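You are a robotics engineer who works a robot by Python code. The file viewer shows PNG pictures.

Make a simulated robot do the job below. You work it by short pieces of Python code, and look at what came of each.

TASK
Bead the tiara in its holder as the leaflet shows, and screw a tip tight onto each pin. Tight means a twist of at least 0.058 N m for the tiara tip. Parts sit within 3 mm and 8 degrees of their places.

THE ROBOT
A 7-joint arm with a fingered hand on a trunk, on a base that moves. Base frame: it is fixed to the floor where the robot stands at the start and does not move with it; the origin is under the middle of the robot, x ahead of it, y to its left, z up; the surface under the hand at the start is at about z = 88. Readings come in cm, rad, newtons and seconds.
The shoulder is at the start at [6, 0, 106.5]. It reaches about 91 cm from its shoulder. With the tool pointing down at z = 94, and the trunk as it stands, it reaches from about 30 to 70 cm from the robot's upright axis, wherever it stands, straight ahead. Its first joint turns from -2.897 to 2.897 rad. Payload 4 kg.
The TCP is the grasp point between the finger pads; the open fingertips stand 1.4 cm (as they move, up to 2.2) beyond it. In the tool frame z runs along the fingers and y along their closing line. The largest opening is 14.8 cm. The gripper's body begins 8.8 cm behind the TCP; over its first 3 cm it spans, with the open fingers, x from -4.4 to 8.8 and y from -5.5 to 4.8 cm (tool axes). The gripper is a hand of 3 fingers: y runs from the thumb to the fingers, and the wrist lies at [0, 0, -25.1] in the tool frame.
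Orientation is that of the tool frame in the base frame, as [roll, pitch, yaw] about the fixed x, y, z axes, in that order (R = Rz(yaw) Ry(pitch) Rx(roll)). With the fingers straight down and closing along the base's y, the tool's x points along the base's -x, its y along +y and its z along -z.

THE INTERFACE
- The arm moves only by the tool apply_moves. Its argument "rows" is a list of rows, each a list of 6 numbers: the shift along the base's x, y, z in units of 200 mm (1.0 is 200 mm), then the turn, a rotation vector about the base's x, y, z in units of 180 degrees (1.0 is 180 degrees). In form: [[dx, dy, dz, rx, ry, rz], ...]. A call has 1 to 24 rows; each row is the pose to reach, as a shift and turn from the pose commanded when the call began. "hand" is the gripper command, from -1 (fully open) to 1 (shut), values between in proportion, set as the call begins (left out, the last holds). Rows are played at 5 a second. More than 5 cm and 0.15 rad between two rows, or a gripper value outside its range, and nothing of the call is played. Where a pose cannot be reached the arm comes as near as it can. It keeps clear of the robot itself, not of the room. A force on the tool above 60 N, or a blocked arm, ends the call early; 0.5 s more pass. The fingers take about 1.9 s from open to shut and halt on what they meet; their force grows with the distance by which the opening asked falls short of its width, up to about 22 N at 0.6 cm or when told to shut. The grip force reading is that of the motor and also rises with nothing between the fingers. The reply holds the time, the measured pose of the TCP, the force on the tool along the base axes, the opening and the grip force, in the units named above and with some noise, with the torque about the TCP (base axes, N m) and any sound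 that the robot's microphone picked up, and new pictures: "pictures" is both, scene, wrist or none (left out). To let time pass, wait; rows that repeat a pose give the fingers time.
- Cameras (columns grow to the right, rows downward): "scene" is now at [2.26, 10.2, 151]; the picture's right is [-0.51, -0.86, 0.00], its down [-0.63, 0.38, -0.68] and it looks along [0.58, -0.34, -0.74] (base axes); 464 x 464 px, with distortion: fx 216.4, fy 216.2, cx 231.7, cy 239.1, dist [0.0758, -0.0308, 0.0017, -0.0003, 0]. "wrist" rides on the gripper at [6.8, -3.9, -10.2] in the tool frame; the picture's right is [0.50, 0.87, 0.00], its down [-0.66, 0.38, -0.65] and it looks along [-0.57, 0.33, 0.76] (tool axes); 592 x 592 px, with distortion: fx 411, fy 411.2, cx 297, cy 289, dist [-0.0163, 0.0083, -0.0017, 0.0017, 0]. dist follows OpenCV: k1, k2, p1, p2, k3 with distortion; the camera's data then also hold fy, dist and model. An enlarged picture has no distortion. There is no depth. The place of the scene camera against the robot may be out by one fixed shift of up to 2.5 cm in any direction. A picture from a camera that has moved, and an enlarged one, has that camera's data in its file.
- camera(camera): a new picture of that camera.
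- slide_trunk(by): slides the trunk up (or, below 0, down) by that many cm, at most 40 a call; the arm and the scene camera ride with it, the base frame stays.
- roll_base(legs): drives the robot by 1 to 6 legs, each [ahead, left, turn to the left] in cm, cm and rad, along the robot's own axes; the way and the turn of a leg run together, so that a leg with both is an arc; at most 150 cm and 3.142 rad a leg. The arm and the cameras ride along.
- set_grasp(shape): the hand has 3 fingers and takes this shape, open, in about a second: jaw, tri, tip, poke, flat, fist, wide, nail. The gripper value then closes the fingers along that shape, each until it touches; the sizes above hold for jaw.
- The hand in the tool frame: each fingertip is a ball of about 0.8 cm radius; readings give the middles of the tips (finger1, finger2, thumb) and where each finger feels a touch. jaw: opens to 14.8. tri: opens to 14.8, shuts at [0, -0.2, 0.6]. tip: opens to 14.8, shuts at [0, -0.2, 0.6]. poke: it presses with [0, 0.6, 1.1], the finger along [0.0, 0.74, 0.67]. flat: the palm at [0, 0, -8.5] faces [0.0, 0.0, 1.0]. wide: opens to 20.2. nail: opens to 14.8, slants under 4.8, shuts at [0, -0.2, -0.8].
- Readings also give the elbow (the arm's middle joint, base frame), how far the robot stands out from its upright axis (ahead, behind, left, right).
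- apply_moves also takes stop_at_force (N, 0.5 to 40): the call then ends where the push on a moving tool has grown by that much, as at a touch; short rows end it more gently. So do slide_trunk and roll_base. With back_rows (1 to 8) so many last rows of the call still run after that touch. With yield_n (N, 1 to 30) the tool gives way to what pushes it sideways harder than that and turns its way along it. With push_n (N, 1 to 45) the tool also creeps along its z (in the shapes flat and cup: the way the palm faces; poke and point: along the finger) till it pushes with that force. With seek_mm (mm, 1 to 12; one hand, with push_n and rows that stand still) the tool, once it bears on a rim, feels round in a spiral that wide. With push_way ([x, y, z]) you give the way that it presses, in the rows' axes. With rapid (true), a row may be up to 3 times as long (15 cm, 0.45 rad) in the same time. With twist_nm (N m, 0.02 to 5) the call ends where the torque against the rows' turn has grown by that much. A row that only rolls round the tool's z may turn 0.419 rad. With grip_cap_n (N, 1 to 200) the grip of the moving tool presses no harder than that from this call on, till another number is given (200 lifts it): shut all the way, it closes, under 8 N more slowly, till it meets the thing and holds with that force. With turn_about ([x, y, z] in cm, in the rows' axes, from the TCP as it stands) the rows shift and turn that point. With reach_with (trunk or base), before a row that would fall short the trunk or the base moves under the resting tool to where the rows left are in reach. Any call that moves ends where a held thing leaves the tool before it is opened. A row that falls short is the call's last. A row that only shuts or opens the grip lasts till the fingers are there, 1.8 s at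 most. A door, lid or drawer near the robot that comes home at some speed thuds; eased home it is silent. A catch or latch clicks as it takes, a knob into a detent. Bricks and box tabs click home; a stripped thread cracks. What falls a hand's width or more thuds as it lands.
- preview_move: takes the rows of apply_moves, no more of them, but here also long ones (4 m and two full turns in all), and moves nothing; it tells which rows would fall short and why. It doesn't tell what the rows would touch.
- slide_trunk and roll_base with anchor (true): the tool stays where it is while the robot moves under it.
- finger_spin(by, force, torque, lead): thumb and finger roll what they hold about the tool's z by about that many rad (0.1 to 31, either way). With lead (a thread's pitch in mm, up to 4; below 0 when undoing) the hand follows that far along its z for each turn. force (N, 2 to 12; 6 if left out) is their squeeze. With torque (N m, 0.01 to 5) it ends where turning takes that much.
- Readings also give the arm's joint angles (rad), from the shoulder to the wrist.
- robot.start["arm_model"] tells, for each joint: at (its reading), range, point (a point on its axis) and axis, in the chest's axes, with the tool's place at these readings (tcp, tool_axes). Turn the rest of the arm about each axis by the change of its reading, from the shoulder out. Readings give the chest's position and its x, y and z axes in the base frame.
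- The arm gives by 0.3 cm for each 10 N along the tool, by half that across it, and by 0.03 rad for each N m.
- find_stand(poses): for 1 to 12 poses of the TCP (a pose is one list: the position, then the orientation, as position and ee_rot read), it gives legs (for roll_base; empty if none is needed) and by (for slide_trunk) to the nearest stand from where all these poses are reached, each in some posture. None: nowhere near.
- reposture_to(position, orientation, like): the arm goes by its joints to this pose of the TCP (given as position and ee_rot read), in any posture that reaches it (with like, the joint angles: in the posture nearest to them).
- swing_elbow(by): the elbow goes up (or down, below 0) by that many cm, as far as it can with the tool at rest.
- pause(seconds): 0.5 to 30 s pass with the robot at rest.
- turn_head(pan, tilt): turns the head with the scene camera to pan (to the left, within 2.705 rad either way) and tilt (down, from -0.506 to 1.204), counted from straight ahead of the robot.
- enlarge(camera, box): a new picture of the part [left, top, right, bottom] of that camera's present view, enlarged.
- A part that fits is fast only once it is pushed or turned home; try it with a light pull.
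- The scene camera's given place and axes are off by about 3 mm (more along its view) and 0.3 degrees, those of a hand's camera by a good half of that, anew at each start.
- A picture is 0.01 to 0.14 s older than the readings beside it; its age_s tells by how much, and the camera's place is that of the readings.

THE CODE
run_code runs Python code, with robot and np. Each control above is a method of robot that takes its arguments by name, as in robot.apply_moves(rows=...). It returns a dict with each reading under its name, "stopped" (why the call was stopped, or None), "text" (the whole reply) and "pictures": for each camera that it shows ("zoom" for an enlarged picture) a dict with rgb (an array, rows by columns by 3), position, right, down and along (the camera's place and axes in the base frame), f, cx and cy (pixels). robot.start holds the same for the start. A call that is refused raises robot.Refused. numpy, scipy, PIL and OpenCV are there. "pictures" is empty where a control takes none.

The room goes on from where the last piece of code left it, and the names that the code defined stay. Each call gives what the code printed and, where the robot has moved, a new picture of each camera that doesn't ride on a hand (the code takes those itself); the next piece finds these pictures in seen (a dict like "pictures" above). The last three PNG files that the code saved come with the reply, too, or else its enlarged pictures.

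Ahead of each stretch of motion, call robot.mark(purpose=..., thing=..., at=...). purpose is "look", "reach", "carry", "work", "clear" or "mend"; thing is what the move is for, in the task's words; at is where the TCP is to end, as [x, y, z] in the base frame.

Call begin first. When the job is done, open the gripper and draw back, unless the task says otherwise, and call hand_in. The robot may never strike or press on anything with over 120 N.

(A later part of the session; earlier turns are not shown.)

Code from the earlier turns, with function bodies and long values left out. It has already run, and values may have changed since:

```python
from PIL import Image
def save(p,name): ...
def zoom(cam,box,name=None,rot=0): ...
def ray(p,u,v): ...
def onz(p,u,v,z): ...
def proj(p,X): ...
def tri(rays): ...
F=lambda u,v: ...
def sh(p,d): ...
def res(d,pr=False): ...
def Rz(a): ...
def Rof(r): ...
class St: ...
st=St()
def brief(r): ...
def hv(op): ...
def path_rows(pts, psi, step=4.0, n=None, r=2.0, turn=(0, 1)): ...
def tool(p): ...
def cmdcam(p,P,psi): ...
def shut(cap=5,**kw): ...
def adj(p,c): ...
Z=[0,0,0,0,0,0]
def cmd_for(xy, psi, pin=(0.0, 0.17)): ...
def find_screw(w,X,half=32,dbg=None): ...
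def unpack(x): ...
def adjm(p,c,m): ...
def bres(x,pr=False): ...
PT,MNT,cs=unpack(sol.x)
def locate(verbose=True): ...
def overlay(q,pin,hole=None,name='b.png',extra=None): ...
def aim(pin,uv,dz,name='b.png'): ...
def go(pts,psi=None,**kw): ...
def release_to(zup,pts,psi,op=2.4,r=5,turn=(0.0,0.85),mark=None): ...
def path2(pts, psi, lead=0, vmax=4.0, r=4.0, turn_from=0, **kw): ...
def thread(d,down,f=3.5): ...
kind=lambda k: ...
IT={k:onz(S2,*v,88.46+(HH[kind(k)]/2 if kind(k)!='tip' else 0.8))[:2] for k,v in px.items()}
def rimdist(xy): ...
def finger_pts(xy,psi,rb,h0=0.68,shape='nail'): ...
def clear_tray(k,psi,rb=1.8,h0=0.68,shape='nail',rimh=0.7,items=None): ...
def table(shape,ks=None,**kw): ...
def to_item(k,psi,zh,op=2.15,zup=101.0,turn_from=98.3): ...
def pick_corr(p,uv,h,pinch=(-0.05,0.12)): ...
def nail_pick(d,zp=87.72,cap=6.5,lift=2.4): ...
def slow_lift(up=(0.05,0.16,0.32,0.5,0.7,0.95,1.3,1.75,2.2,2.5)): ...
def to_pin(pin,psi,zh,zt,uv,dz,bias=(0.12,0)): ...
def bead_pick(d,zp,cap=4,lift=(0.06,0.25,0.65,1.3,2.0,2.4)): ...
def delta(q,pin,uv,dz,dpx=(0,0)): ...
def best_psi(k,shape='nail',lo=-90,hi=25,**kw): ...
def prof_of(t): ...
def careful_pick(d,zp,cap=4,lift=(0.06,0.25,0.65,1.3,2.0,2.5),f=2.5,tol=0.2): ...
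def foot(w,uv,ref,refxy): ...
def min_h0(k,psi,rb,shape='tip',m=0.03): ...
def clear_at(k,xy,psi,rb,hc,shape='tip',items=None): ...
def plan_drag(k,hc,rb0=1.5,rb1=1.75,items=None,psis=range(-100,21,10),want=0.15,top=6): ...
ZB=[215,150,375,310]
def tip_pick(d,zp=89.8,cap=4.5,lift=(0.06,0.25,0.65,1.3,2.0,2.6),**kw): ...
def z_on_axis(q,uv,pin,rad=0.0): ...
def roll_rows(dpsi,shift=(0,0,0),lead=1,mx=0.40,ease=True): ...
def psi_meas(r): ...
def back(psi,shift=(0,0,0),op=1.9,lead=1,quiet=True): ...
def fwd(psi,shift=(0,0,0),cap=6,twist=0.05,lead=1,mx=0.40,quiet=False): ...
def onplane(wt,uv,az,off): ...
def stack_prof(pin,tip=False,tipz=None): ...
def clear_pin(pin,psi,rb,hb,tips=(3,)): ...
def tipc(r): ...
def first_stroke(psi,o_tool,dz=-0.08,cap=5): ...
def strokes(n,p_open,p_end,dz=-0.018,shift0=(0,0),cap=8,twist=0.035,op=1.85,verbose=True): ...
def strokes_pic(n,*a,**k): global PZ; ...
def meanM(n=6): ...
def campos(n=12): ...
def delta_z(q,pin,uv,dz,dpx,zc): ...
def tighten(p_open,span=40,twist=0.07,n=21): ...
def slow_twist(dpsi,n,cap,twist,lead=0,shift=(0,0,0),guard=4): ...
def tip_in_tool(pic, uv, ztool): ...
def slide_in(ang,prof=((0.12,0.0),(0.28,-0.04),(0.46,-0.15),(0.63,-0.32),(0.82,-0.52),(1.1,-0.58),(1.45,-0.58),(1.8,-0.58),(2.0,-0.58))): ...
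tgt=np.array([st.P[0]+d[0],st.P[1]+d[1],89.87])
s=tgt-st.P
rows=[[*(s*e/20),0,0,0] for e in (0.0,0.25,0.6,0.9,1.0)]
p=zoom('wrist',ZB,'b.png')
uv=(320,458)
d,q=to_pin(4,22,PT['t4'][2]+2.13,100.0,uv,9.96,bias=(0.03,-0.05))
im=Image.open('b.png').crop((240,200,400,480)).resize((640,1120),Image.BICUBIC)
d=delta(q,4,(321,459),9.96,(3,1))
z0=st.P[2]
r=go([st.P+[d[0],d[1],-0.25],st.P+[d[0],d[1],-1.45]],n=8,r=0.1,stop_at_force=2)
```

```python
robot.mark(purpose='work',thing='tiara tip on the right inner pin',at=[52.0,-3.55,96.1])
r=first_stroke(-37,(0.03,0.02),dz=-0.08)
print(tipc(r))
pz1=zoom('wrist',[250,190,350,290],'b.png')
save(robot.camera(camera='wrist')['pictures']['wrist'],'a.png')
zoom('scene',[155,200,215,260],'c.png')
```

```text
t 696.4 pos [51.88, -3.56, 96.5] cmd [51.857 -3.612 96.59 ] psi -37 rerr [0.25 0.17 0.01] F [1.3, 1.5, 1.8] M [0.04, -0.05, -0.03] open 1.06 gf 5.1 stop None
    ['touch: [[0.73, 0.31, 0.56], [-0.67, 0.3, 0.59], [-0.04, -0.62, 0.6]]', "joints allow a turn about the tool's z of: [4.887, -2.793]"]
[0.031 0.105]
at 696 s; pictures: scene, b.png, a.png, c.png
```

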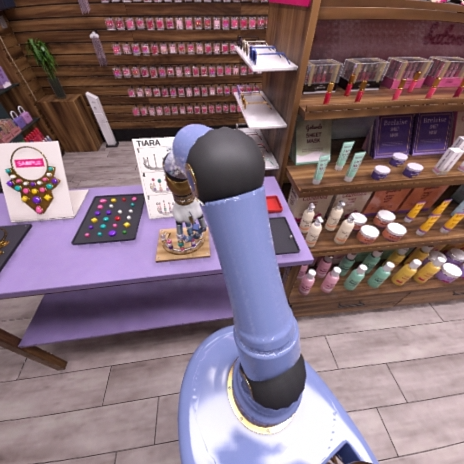

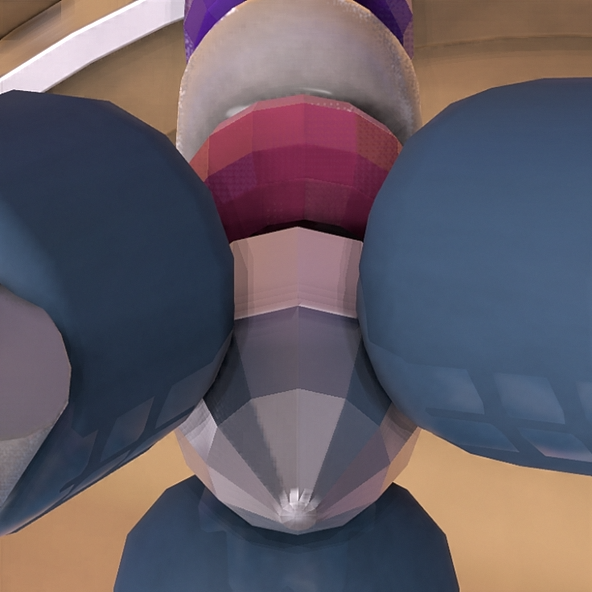

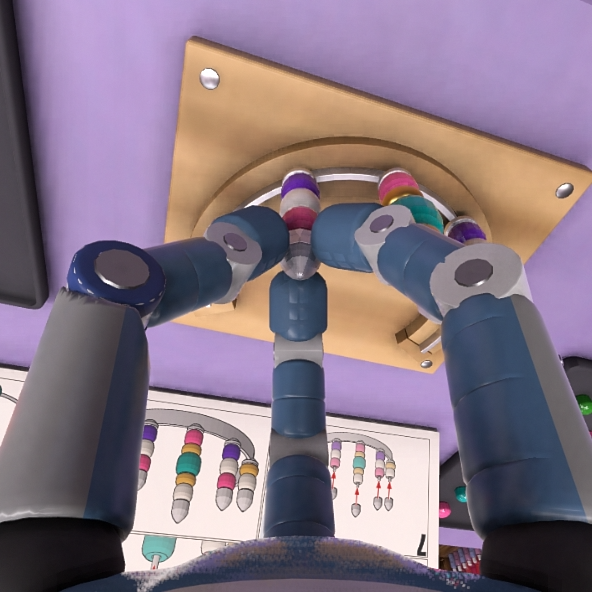

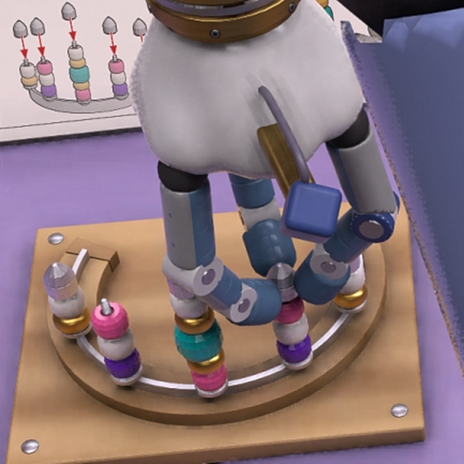

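```python
r=strokes(6,22,-37,cap=6,twist=0.03,shift0=(0.06,0.07),dz=-0.02,op=1.95)
pz2=zoom('wrist',[250,190,350,290]); Image.fromarray(np.hstack([pz1['rgb'],pz2['rgb']])).save('a.png'); print(st.P)
```

```text
0 t 700.5 z 96.41 F [0.1, 0.0, 0.1] Mz 0.0 op 1.12 gf 6.2 c [-0.04 -0.09]
1 t 704.2 z 96.36 F [-0.5, -0.2, -0.1] Mz 0.01 op 1.17 gf 6.0 c [-0.05 -0.1 ]
2 t 708.0 z 96.3 F [2.2, 0.3, -0.8] Mz -0.01 op 0.84 gf 5.5 c [-0.01  0.05]
3 t 712.3 z 96.52 F [-0.8, -0.6, -0.4] Mz 0.05 op 0.94 gf 4.4 c [0.02 0.08]
4 t 716.5 z 96.36 F [0.1, 0.6, 0.0] Mz 0.04 op 1.06 gf 6.2 c [ 0.06 -0.01]
5 t 720.5 z 96.42 F [-0.1, -0.8, 0.5] Mz 0.02 op 0.97 gf 5.8 c [0.08 0.03]
[51.917 -3.542 96.47 ]
at 720 s; pictures: scene, a.png
```

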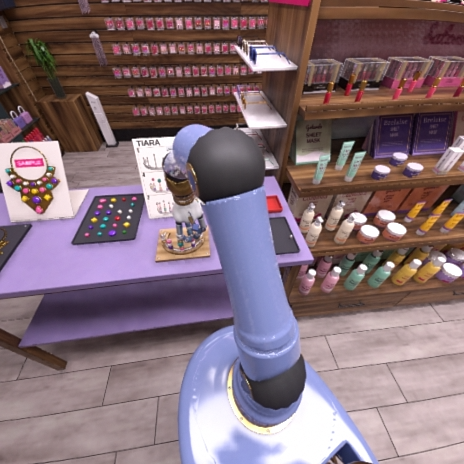

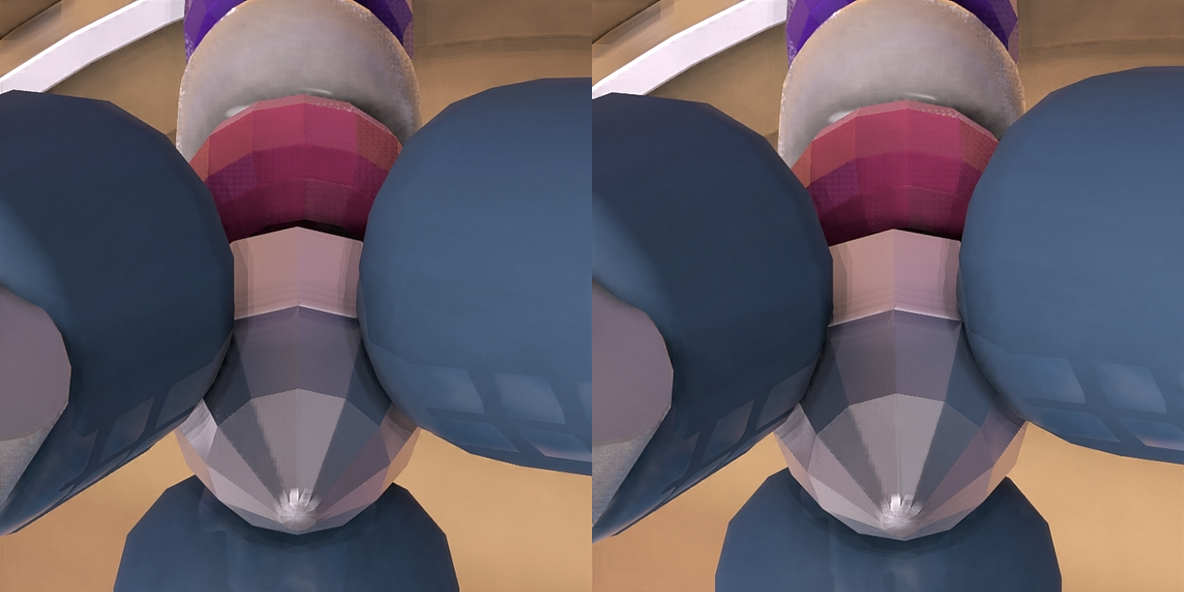

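```python
r=strokes(13,22,-37,cap=8,twist=0.02,dz=-0.017,op=1.95)
pz3=zoom('wrist',[250,190,350,290]); Image.fromarray(np.hstack([pz2['rgb'],pz3['rgb']])).save('a.png'); print(st.P,st.psi)
```

```text
0 t 724.9 z 96.28 F [-0.1, -0.1, -0.1] Mz 0.02 op 0.86 gf 8.2 c [0.11 0.  ]
1 t 729.0 z 96.28 F [-1.3, 0.0, 1.0] Mz 0.01 op 1.13 gf 5.5 c [0.04 0.04]
2 t 733.2 z 96.31 F [-0.1, 0.2, 0.4] Mz 0.05 op 1.0 gf 5.9 c [0.09 0.  ]
3 t 737.7 z 96.24 F [-0.9, -0.4, 1.1] Mz 0.01 op 1.14 gf 7.9 c [0.05 0.13]
4 t 741.4 z 96.29 F [-0.4, -0.3, -0.7] Mz 0.01 op 1.17 gf 7.9 c [ 0.01 -0.03]
5 t 745.5 z 96.23 F [-0.3, -0.3, -0.3] Mz 0.04 op 1.18 gf 8.2 c [-0.02 -0.06]
6 t 749.6 z 96.32 F [0.1, 0.7, 0.3] Mz 0.03 op 1.27 gf 8.6 c [-0.09  0.05]
7 t 753.4 z 96.18 F [-0.2, 1.0, -0.3] Mz 0.04 op 1.22 gf 8.2 c [ 0.09 -0.01]
8 t 757.6 z 96.2 F [-1.3, -0.8, 0.7] Mz -0.02 op 1.15 gf 5.6 c [ 0.19 -0.03]
9 t 762.0 z 96.17 F [0.4, 1.1, 0.2] Mz -0.01 op 1.15 gf 7.6 c [0.07 0.02]
10 t 766.2 z 96.11 F [0.3, 0.3, 1.5] Mz -0.02 op 1.1 gf 7.9 c [0.04 0.06]
11 t 770.6 z 96.11 F [0.7, 0.0, -0.1] Mz 0.06 op 1.1 gf 8.4 c [0.13 0.02]
12 t 774.9 z 96.1 F [-0.9, 1.1, -0.4] Mz 0.02 op 1.19 gf 7.5 c [-0.04 -0.08]
[51.917 -3.542 96.249] -37
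at 775 s; pictures: scene, a.png
```

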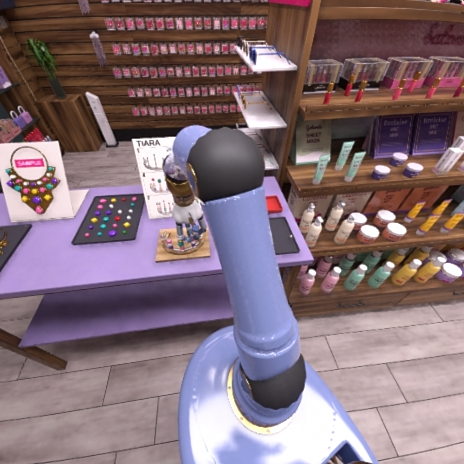

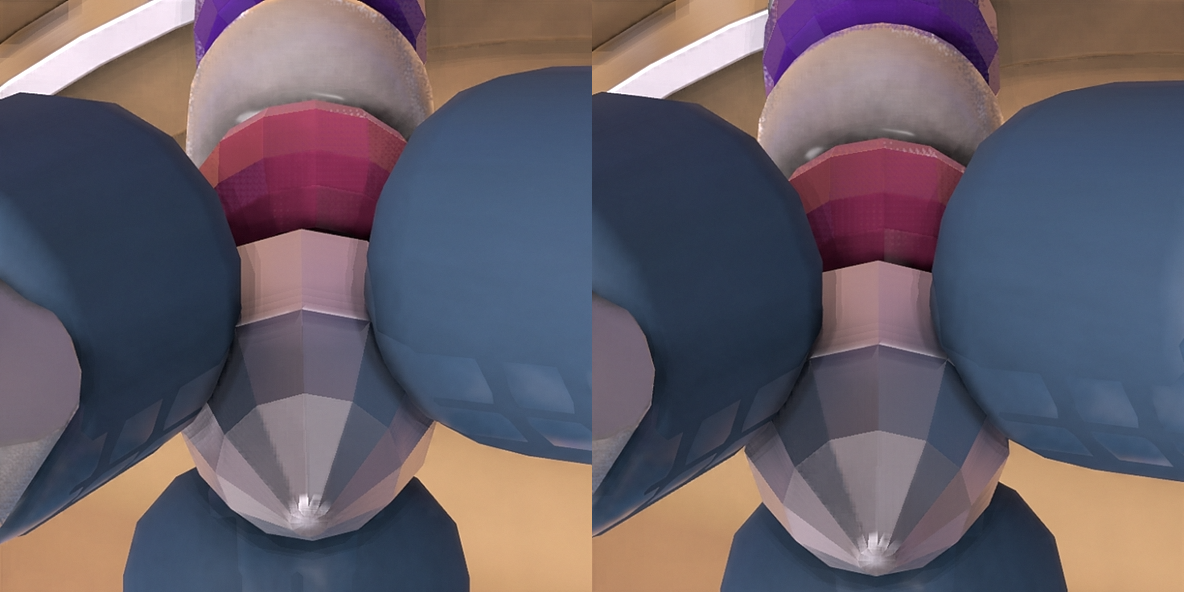

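```python
r=strokes_pic(7,22,-37,cap=12,twist=0.02,dz=-0.004,op=1.95)
```

```text
0 t 779.0 z 95.99 F [0.5, -0.4, 0.4] Mz -0.02 op 1.14 gf 8.0 c [0.06 0.02]
0 t 783.1 z 96.1 F [-1.5, 1.2, -0.2] Mz -0.02 op 1.09 gf 8.1 c [0.04 0.06]
0 t 786.9 z 96.06 F [-0.4, 1.2, -0.9] Mz 0.01 op 1.12 gf 12.3 c [-0.04 -0.03]
0 t 790.9 z 96.09 F [-0.7, -0.3, 0.4] Mz 0.01 op 1.02 gf 11.4 c [ 0.01 -0.01]
0 t 794.9 z 96.13 F [-0.9, 0.3, 0.0] Mz 0.01 op 1.24 gf 11.6 c [-0.03  0.03]
0 t 799.2 z 96.02 F [-2.0, 0.4, 0.2] Mz 0.01 op 1.03 gf 9.8 c [0.09 0.01]
t 803.8 pos [51.94, -3.43, 95.98] cmd [51.917 -3.542 96.221] psi -36.6 rerr [ 0.04 -0.1   0.  ] F [-1.4, 0.3, -0.7] M [-0.02, 0.03, 0.07] open 1.21 gf 11.8 stop stopped in row 5: the torque grew by the amount asked; the commanded pose is now the measured one
    ['touch: [[0.5, 0.31, 0.49], [-0.64, 0.28, 0.47], [-0.07, -0.74, 0.53]]', "joints allow a turn about the tool's z of: [4.887, -2.793]", 'stopped in row 5: the torque grew by the amount asked; the commanded pose is now the measured one']
0 t 803.8 z 95.98 F [-1.4, 0.3, -0.7] Mz 0.07 op 1.21 gf 11.8 c [-0.06 -0.07]
[51.917 -3.542 96.221] -36.645959658268055
at 804 s; pictures: scene, a.png
```

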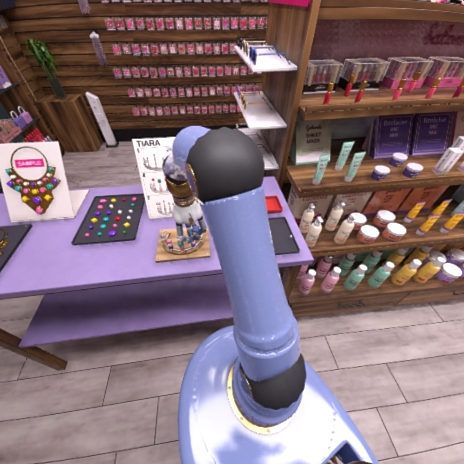

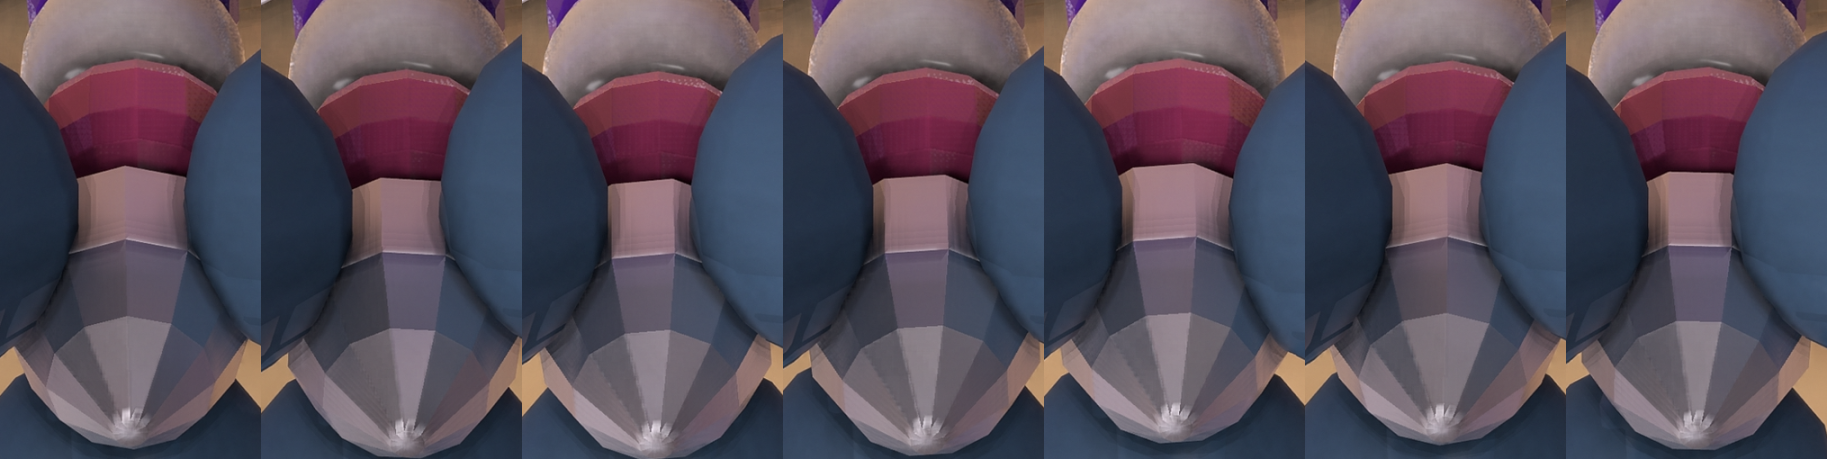

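```python
print([round(float(clear_pin(4,ps,2.05,0.7,(1,3,5))),2) for ps in (-37,-30,0,18,22)])
robot.mark(purpose='work',thing='tiara tip on the right inner pin (tighten)',at=[51.95,-3.5,96.1])
r=back(19,op=2.5,quiet=False); print(r['fingertips'])
pa=zoom('wrist',[250,200,350,300],'b.png')
```

```text
[0.45, 0.84, 1.4, 0.74, 0.51]
t 806.1 pos [52.03, -3.35, 95.99] cmd [51.917 -3.542 96.221] psi 19 rerr [-0.2   0.11 -0.  ] F [0.4, -0.1, 0.5] M [0.01, -0.02, -0.01] open 2.54 gf 0.1 stop None
    ["joints allow a turn about the tool's z of: [5.76, -1.92]"]
[[1.78, 0.98, 0.62], [-1.76, 0.93, 0.53], [0.02, -1.94, 0.49]]
at 806 s; pictures: scene, b.png
```

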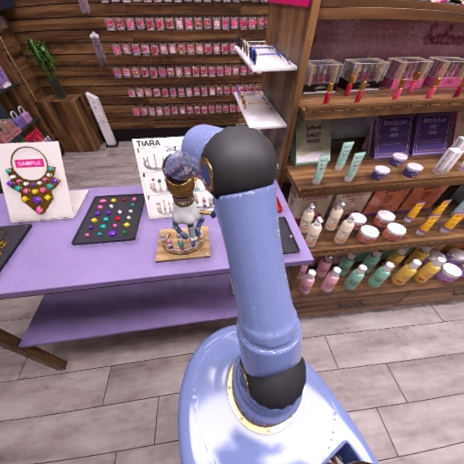

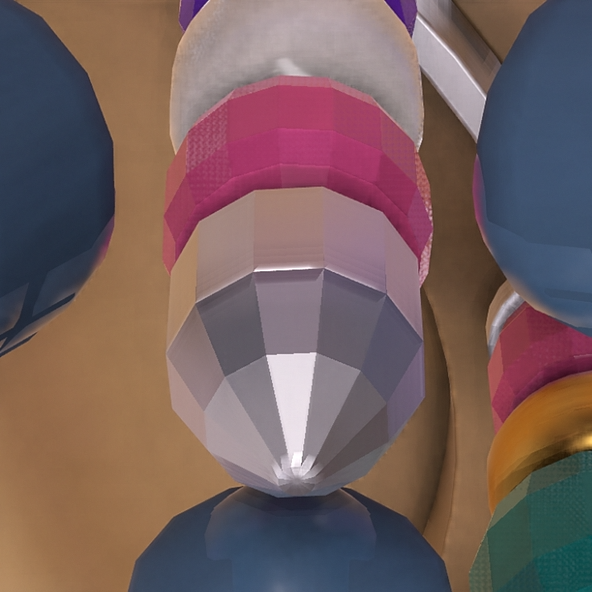

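```python
r=slow_twist(-53,18,14,0.065,lead=6)
pb2=zoom('wrist',[250,200,350,300])
Image.fromarray(np.hstack([pa['rgb'],pb2['rgb']])).save('a.png')
```

```text
t 812.5 pos [52.07, -3.4, 95.95] cmd [51.917 -3.542 96.221] psi -22.2 rerr [-0.22  0.15  0.  ] F [1.8, 0.0, 0.1] M [-0.05, 0.01, 0.06] open 0.96 gf 14.0 stop stopped in row 21: the torque grew by the amount asked; the commanded pose is now the measured one
    ['touch: [[0.77, 0.46, 0.48], [-0.45, 0.32, 0.53], [0.06, -0.78, 0.59]]', "joints allow a turn about the tool's z of: [5.061, -2.618]", 'stopped in row 21: the torque grew by the amount asked; the commanded pose is now the measured one']
[[1.14, 0.7, 0.59], [-0.88, 0.62, 0.52], [-0.03, -1.3, 0.67]]
at 812 s; pictures: scene, a.png
```

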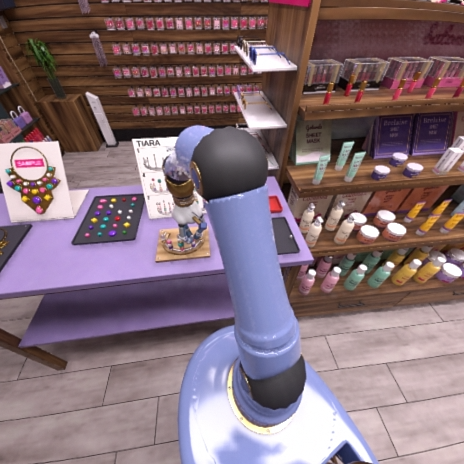

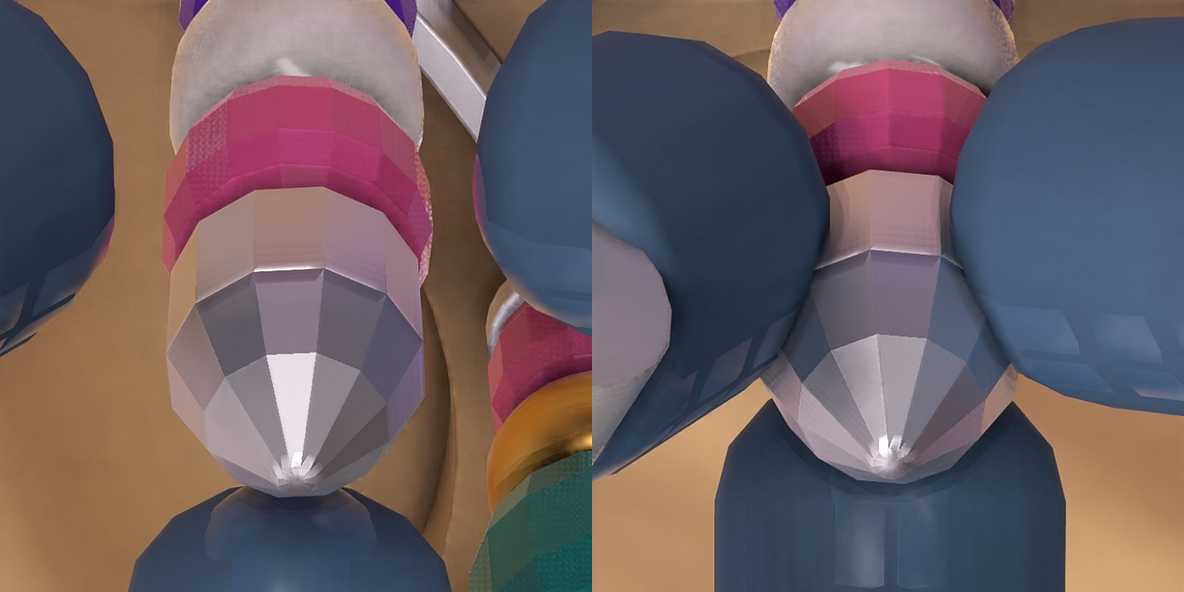

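```python
R=meanM(6)
```

```text
Mz [0.07 0.07 0.1  0.06 0.05 0.06] mean [-0.013  0.013  0.068] sd [0.026 0.01  0.017] gf 14.0
tips [[1.14, 0.7, 0.59], [-0.9, 0.56, 0.52], [-0.03, -1.3, 0.67]] touch [[0.74, 0.3, 0.47], [-0.5, 0.21, 0.5], [0.1, -0.78, 0.63]] F [0.73 0.07 0.32]
at 816 s; pictures: scene
```

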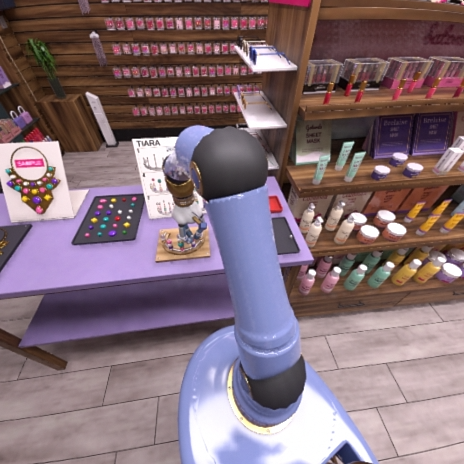

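```python
st.P=np.array([52.03,-3.5,96.1]); IT['tipD']=np.array([38.53,-37.45])
w,p=to_item('tipD',-84,92.6,op=2.5,zup=102.0,turn_from=100.5)
zoom('scene',[155,212,215,272],'c.png')
```

```text
t 820.6 pos [38.45, -37.41, 92.53] cmd [ 38.53 -37.45  92.6 ] psi -84 rerr [-0.02  0.15  0.09] F [0.1, 0.1, 0.2] M [0.0, 0.04, -0.01] open 2.58 gf 0.1 stop None
    ["joints allow a turn about the tool's z of: [4.712, -2.793]"]
at 821 s; pictures: scene, a.png, b.png, c.png
```

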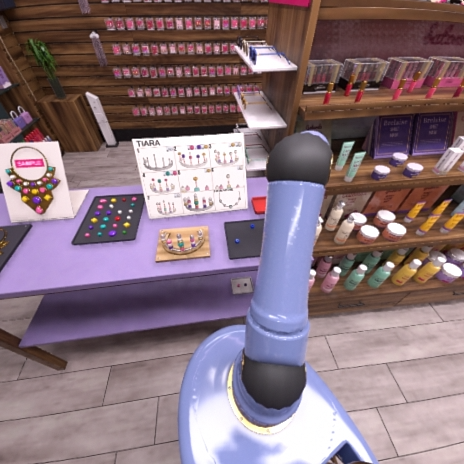

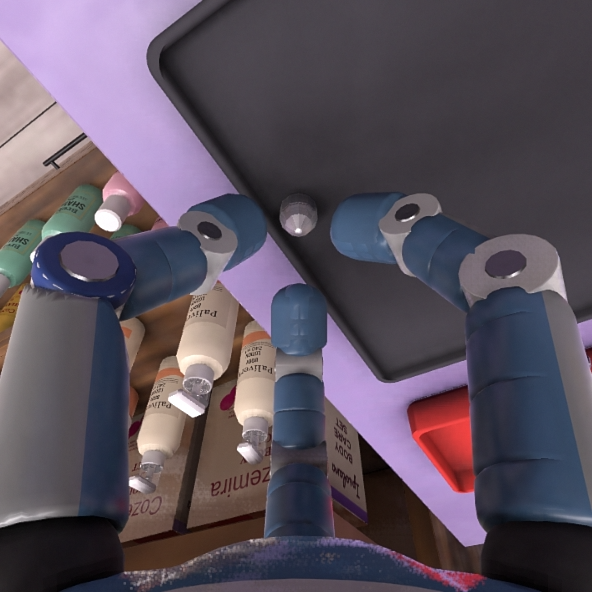

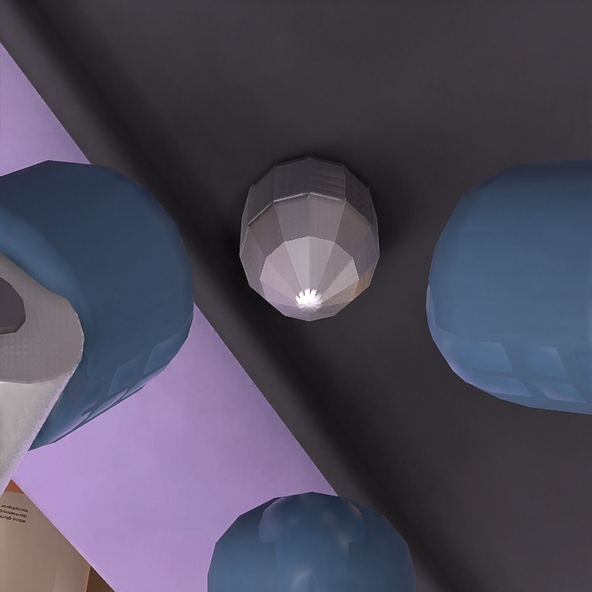

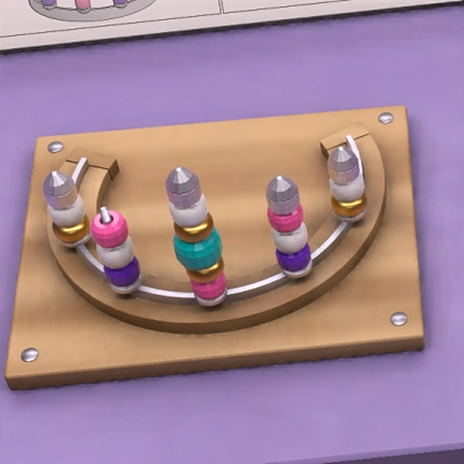

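```python
d=pick_corr(p,(308,300),1.8,pinch=(-0.04,0.1))
a=st.P+[d[0],d[1],-0.6]
r=go([a,[a[0],a[1],90.55]],n=7,r=0.2,op=1.3,grip_cap_n=1.5,stop_at_force=2); print(r['fingertips'],st.P)
p=zoom('wrist',ZB,'b.png')
```

```text
bead in tool [-0.135  0.155  2.3  ] shift [ 0.064 -0.089  0.   ] base [ 38.553 -37.793  90.26 ]
t 822.5 pos [38.55, -37.38, 90.67] cmd [ 38.55 -37.38  90.67] psi -84 rerr [-0.02  0.15  0.09] F [0.8, -0.3, 1.0] M [0.02, 0.01, 0.01] open 1.28 gf 0.0 stop stopped in row 7: the force on the tool changed by as much as was asked; the commanded pose now lies on the row's line, as far along as the tool got
    ['touch: [-, -, [-0.4, -1.63, 1.5]]', "joints allow a turn about the tool's z of: [4.712, -2.793]", "stopped in row 7: the force on the tool changed by as much as was asked; the commanded pose now lies on the row's line, as far along as the tool got"]
[[1.2, 0.84, 0.57], [-1.15, 0.64, 0.62], [0.05, -1.41, 0.59]] [ 38.594 -37.539  90.67 ]
at 823 s; pictures: scene, b.png
```

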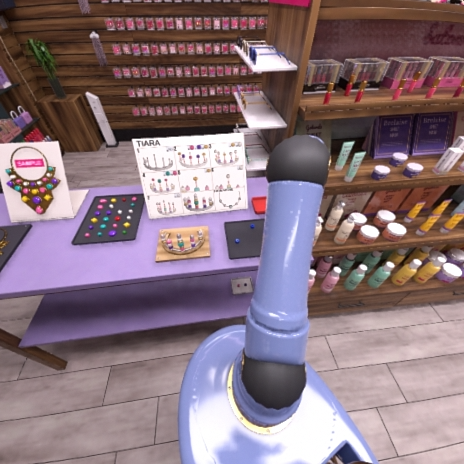

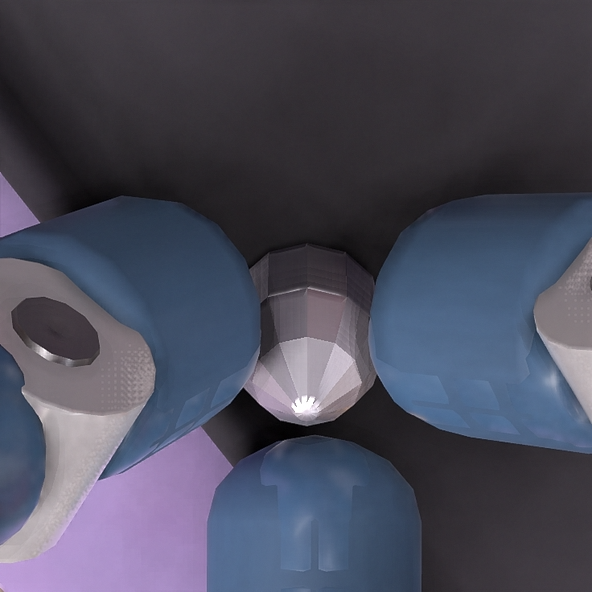

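```python
robot.mark(purpose='reach',thing='tiara tip (slide it off the tray rim)',at=[39.4,-35.7,90.15])
r=slide_in(66,prof=((0.12,0.0),(0.28,-0.04),(0.46,-0.14),(0.63,-0.3),(0.82,-0.46),(1.1,-0.5),(1.45,-0.5),(1.8,-0.5),(2.0,-0.5)))
p=zoom('wrist',ZB,'b.png')
```

```text
t 824.8 pos [39.27, -35.64, 90.38] cmd [ 39.408 -35.712  90.17 ] psi -84 rerr [-0.13  0.14  0.08] F [0.4, -0.5, 0.2] M [-0.01, 0.01, 0.05] open 1.34 gf 0.0 stop None
    ['touch: [-, [-0.95, 0.25, 0.91], [-0.27, -0.92, 0.83]]', "joints allow a turn about the tool's z of: [4.712, -2.793]"]
[[1.2, 0.84, 0.57], [-1.34, 0.83, 0.56], [0.02, -1.52, 0.58]]
at 825 s; pictures: scene, b.png
```

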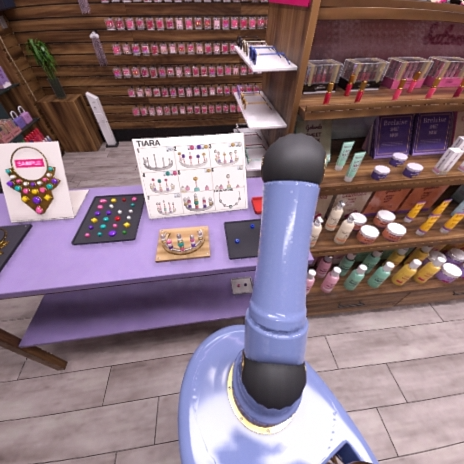

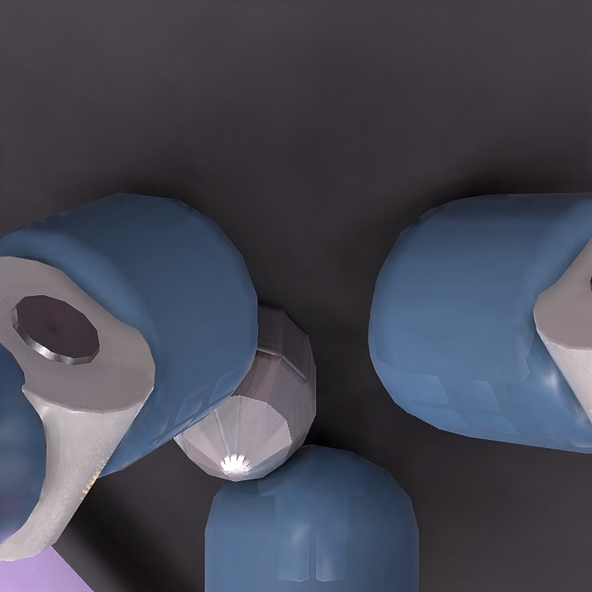

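```python
d=pick_corr(p,(235,464),1.8,pinch=(-0.08,0.05))
print(rimdist(onz(p,235,464,90.26)[:2]))
robot.mark(purpose='reach',thing='tiara tip',at=[float(st.P[0]+d[0]),float(st.P[1]+d[1]),89.85])
tgt=np.array([st.P[0]+d[0],st.P[1]+d[1],89.87]); s=tgt-st.P
rows=[[*(s*e/20),0,0,0] for e in (0.0,0.25,0.6,0.9,1.0)]
r=robot.apply_moves(rows=[[float(x) for x in q] for q in rows],hand=hv(2.0)); st.P=tgt; brief(r); print(r['fingertips'])
p=zoom('wrist',ZB,'c.png')
if np.linalg.norm(r['force'])<6:
    r=robot.apply_moves(rows=[Z]*4,hand=1.0,grip_cap_n=4.5); brief(r); print(r['fingertips'])
    zoom('wrist',ZB,'a.png')
    if r['grasp_force']>2.7 and r['opening']>0.8:
        r=slow_lift((0.06,0.25,0.65,1.3,2.0,2.6))
p=zoom('wrist',ZB,'b.png')
```

```text
bead in tool [-0.613 -0.301  0.   ] shift [-0.293 -0.567  0.   ] base [ 39.137 -36.611  90.26 ]
[11.341  2.121  7.11  23.591]
t 826.2 pos [39.1, -36.29, 90.01] cmd [ 39.115 -36.279  89.87 ] psi -84 rerr [-0.02  0.15  0.09] F [0.3, -0.4, -0.6] M [-0.01, 0.02, -0.02] open 2.02 gf 0.1 stop None
    ["joints allow a turn about the tool's z of: [4.712, -2.793]"]
[[1.5, 0.89, 0.64], [-1.54, 0.91, 0.57], [-0.03, -1.82, 0.56]]
t 827.4 pos [39.09, -36.29, 90.03] cmd [ 39.115 -36.279  89.87 ] psi -84 rerr [-0.02  0.15  0.09] F [0.2, 0.7, 0.6] M [0.03, 0.0, 0.02] open 1.03 gf 4.9 stop None
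    ['mean force: [0.16, -0.04, 0.54]', 'touch: [[0.6, 0.3, 0.68], [-0.63, 0.3, 0.7], [-0.1, -0.8, 0.69]]', "joints allow a turn about the tool's z of: [4.712, -2.793]"]
[[1.1, 0.59, 0.58], [-1.09, 0.63, 0.61], [-0.05, -1.25, 0.59]]
t 829.0 pos [39.03, -36.31, 92.62] cmd [ 39.115 -36.279  92.47 ] psi -84 rerr [-0.13  0.14  0.08] F [0.1, 0.1, 0.4] M [-0.01, 0.02, 0.02] open 1.15 gf 3.0 stop None
    ['touch: [[0.63, 0.32, 0.72], [-0.55, 0.33, 0.74], [-0.02, -0.78, 0.74]]', "joints allow a turn about the tool's z of: [4.712, -2.793]"]
[[1.1, 0.59, 0.58], [-1.09, 0.63, 0.61], [0.03, -1.41, 0.6]]
at 829 s; pictures: scene, c.png, a.png, b.png
```

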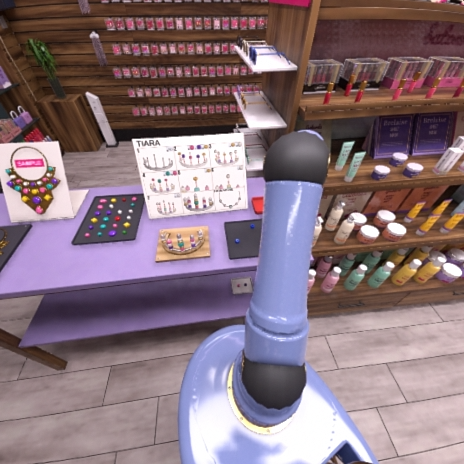

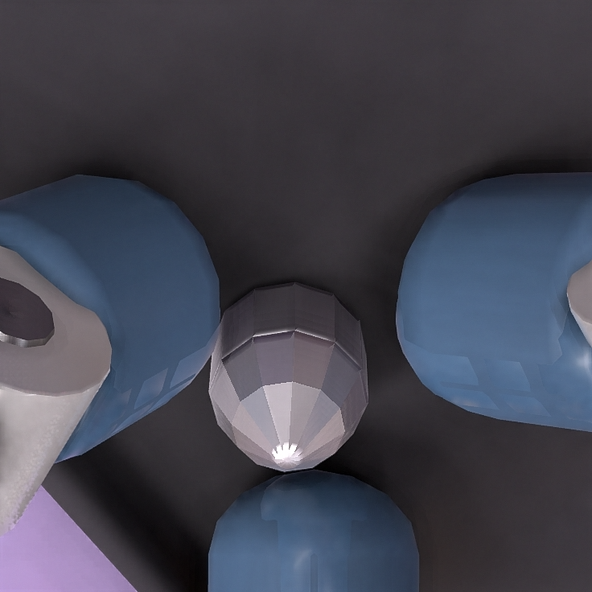

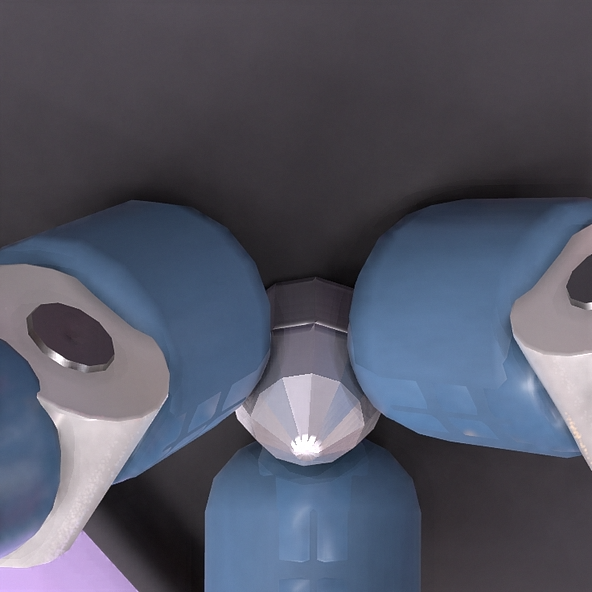

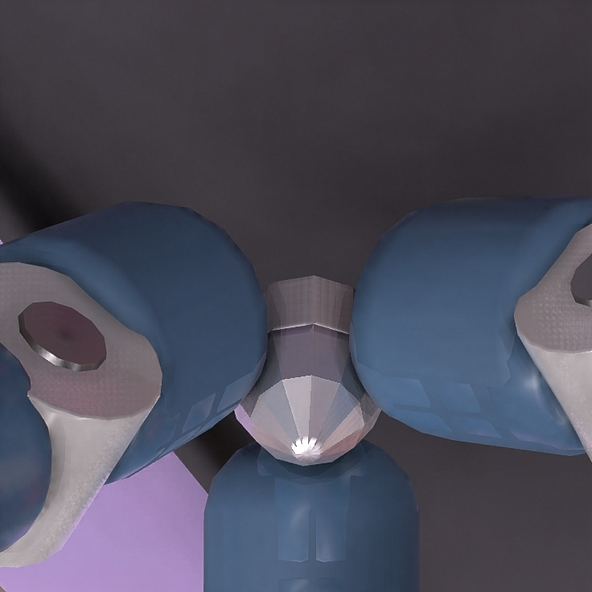

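```python
robot.mark(purpose='mend',thing='tiara tip (regrip lower on the barrel)',at=[39.1,-36.25,89.85])
r=go([st.P+[0.03,0.1,-1.5],st.P+[0.05,0.15,-2.58]],n=6,r=0.3,stop_at_force=2)
rows=[Z]+[[0,0,z/20,0,0,0] for z in (-0.1,-0.22)]
r=robot.apply_moves(rows=rows,hand=hv(1.85)); st.P[2]-=0.22; brief(r); print(r['fingertips'])
zoom('wrist',ZB,'c.png')
r=robot.apply_moves(rows=[Z]*4,hand=1.0,grip_cap_n=4.5); brief(r); print(r['fingertips'])
zoom('wrist',ZB,'a.png')
if r['grasp_force']>2.7 and r['opening']>0.8:
    r=slow_lift((0.06,0.25,0.65,1.3,2.0,2.6))
p=zoom('wrist',ZB,'b.png')
```

```text
t 830.5 pos [39.06, -36.2, 90.19] cmd [ 39.165 -36.129  89.89 ] psi -84 rerr [-0.02  0.15  0.09] F [0.2, 0.2, -1.1] M [0.01, 0.01, 0.02] open 1.15 gf 3.1 stop None
    ['touch: [[0.54, 0.3, 0.66], [-0.58, 0.32, 0.68], [0.02, -0.75, 0.77]]', "joints allow a turn about the tool's z of: [4.712, -2.793]"]
t 831.9 pos [39.2, -36.11, 89.94] cmd [ 39.165 -36.129  89.67 ] psi -84 rerr [-0.13  0.14  0.08] F [-0.2, -0.2, 1.9] M [-0.06, -0.03, 0.01] open 1.75 gf 0.1 stop None
    ['touch: [-, [-1.28, 0.77, 1.46], -]', "joints allow a turn about the tool's z of: [4.712, -2.793]"]
[[1.48, 0.81, 0.58], [-1.55, 0.78, 0.6], [0.0, -1.74, 0.56]]
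t 833.3 pos [39.21, -36.11, 89.9] cmd [ 39.165 -36.129  89.67 ] psi -84 rerr [-0.13  0.14  0.08] F [0.6, -0.6, 2.6] M [-0.04, -0.01, 0.02] open 1.15 gf 4.3 stop None
    ['mean force: [0.37, -0.75, 2.71]', 'touch: [[0.69, 0.37, 0.54], [-0.74, 0.47, 0.95], [-0.01, -0.77, 0.68]]', "joints allow a turn about the tool's z of: [4.712, -2.793]"]
[[1.21, 0.71, 0.68], [-1.11, 0.64, 0.61], [0.01, -1.33, 0.62]]
t 834.9 pos [39.08, -36.11, 92.5] cmd [ 39.165 -36.129  92.27 ] psi -84 rerr [-0.13  0.14  0.08] F [0.3, 0.3, -0.6] M [-0.01, 0.02, 0.03] open 1.14 gf 4.3 stop None
    ['touch: [[0.76, 0.44, 0.71], [-0.62, 0.37, 0.65], [-0.02, -0.67, 0.56]]', "joints allow a turn about the tool's z of: [4.712, -2.793]"]
[[1.21, 0.71, 0.68], [-1.11, 0.64, 0.61], [0.01, -1.33, 0.62]]
at 835 s; pictures: scene, c.png, a.png, b.png
```

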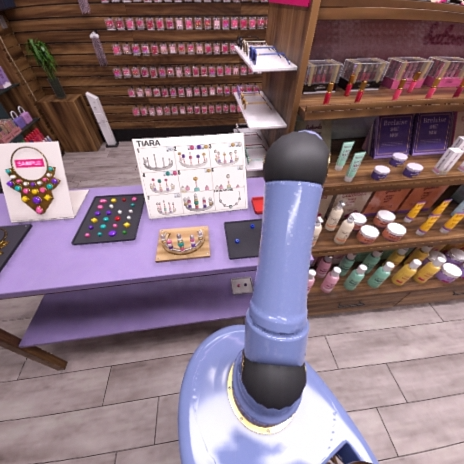

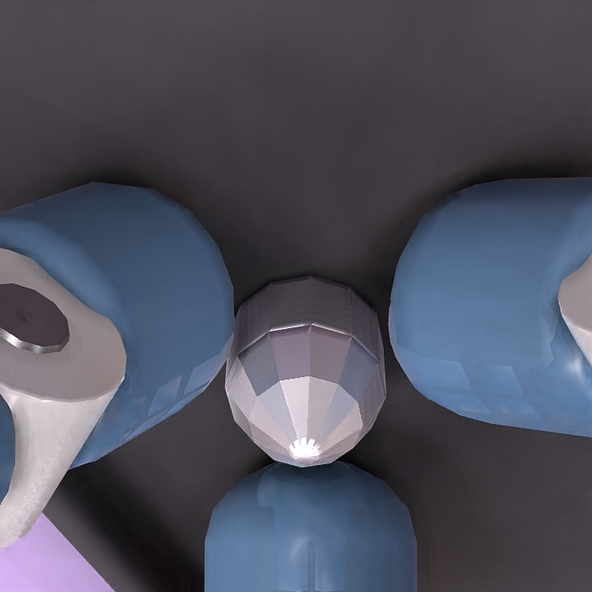

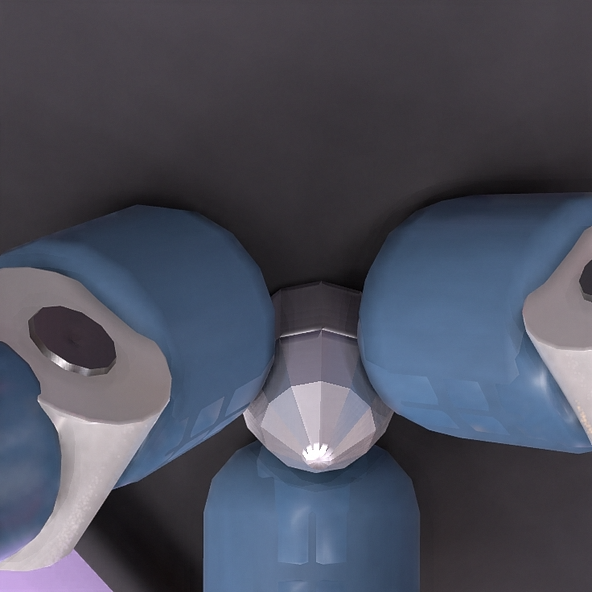

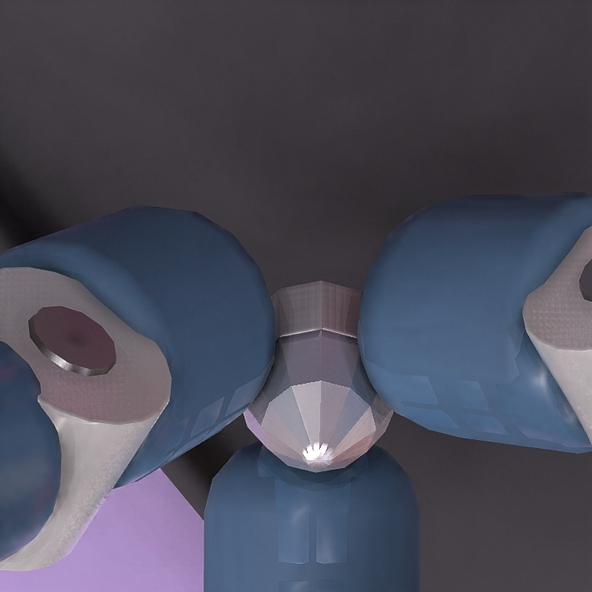

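```python
del IT['tipD']
st.P[2]+=0.18
uv=(317,454)
robot.mark(purpose='carry',thing='tiara tip to the left inner pin',at=[55.22,3.62,96.65])
d,q=to_pin(2,-72,PT['t2'][2]+2.13,102.2,uv,9.96,bias=(0.05,0.0))
im=Image.open('b.png').crop((240,200,400,480)).resize((640,1120),Image.BICUBIC); im.save('c.png')
```

```text
t 839.4 pos [54.99, 3.84, 97.55] cmd [55.064  3.62  97.706] psi -72 rerr [-0.23  0.14 -0.06] F [-0.1, 0.2, 0.3] M [-0.01, -0.02, 0.0] open 1.15 gf 4.6 stop None
    ['touch: [[0.68, 0.45, 0.64], [-0.58, 0.39, 0.54], [0.02, -0.76, 0.59]]', "joints allow a turn about the tool's z of: [4.014, -3.491]"]
screws ['sBR', 'sFR', 'sFL'] corr [ 0.003  0.131 -0.06 ] [ 0.007 -0.022 -0.008] res [-0.1  0.5  0.3 -0.4 -0.1 -0. ]
cam [ 49.133   9.051 107.81 ] hole [55.063  3.755 97.85 ] to pin top [ 0.162 -0.138 -2.274]
at 839 s; pictures: scene, a.png, b.png, c.png
```

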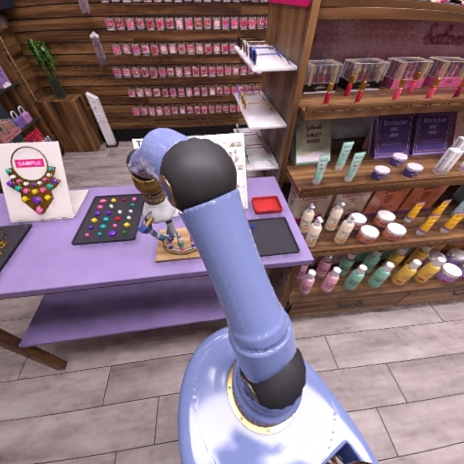

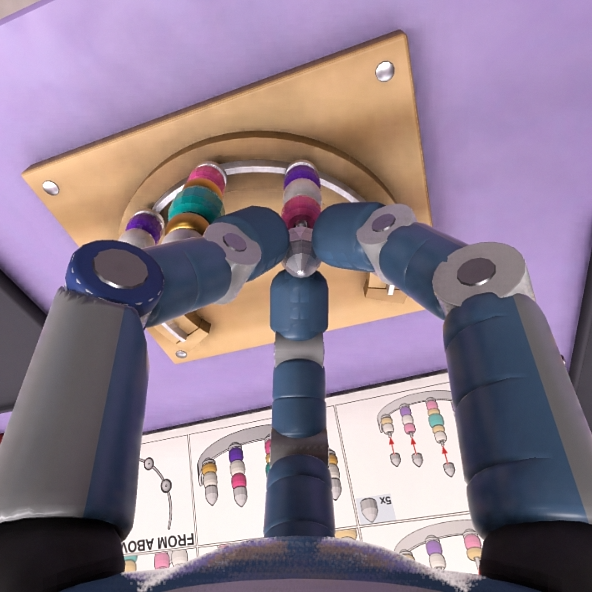

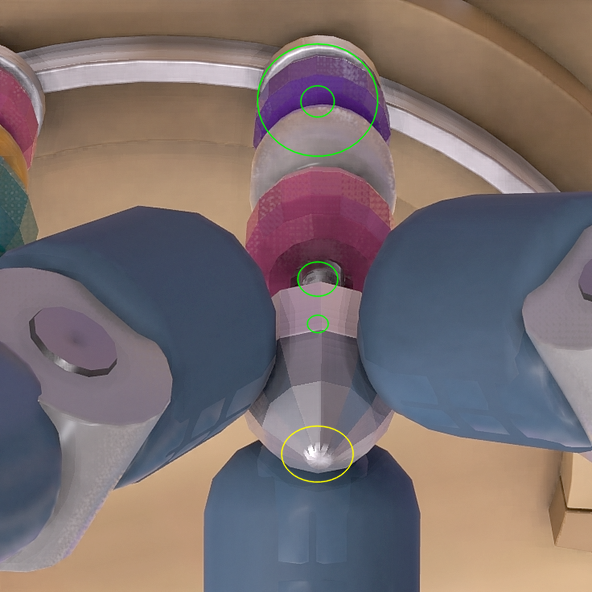

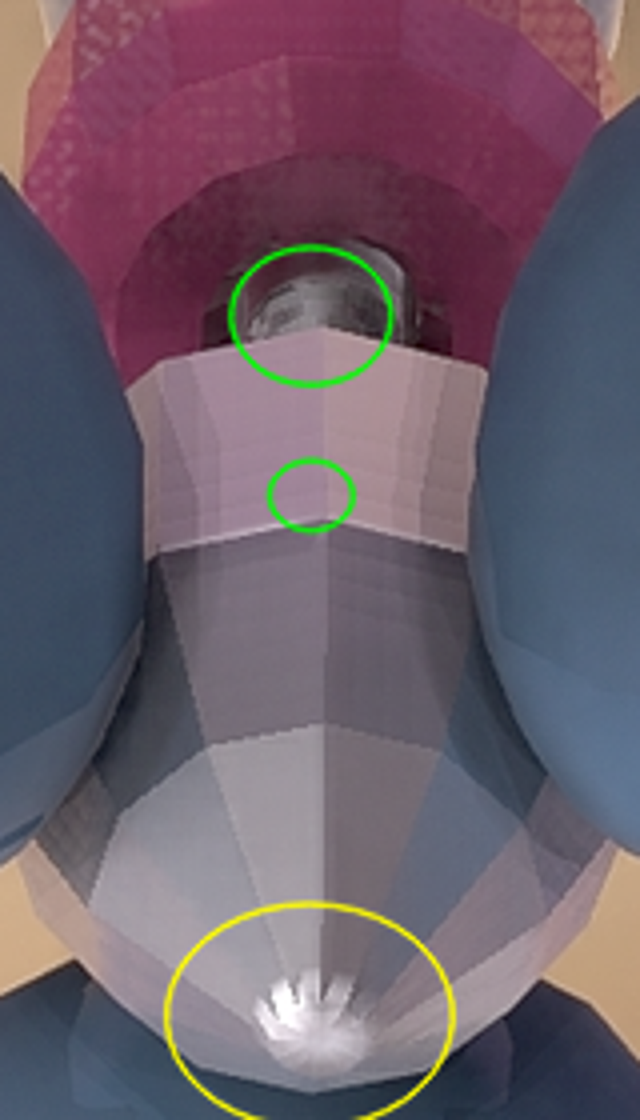

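```python
d=delta(q,2,(318,456),9.96,(3,-1))
z0=st.P[2]
r=go([st.P+[d[0],d[1],-0.25],st.P+[d[0],d[1],-1.45]],n=8,r=0.1,stop_at_force=2)
print('sank',z0-r['position'][2], st.P, tipc(r))
pz=zoom('wrist',[250,190,350,290],'b.png')
```

```text
delta [ 0.15  -0.101 -2.274]
t 841.3 pos [55.04, 3.64, 96.58] cmd [55.04  3.64 96.58] psi -72 rerr [-0.23  0.14 -0.06] F [0.5, 1.7, 0.1] M [-0.01, 0.01, -0.02] open 1.19 gf 4.3 stop stopped in row 7: the force on the tool changed by as much as was asked; the commanded pose now lies on the row's line, as far along as the tool got
    ['touch: [[0.69, 0.43, 0.62], [-0.58, 0.26, 0.61], [0.11, -0.67, 0.62]]', "joints allow a turn about the tool's z of: [4.014, -3.491]", "stopped in row 7: the force on the tool changed by as much as was asked; the commanded pose now lies on the row's line, as far along as the tool got"]
sank 1.1260011109874881 [55.214  3.519 96.58 ] [0.096 0.04 ]
at 841 s; pictures: scene, b.png
```

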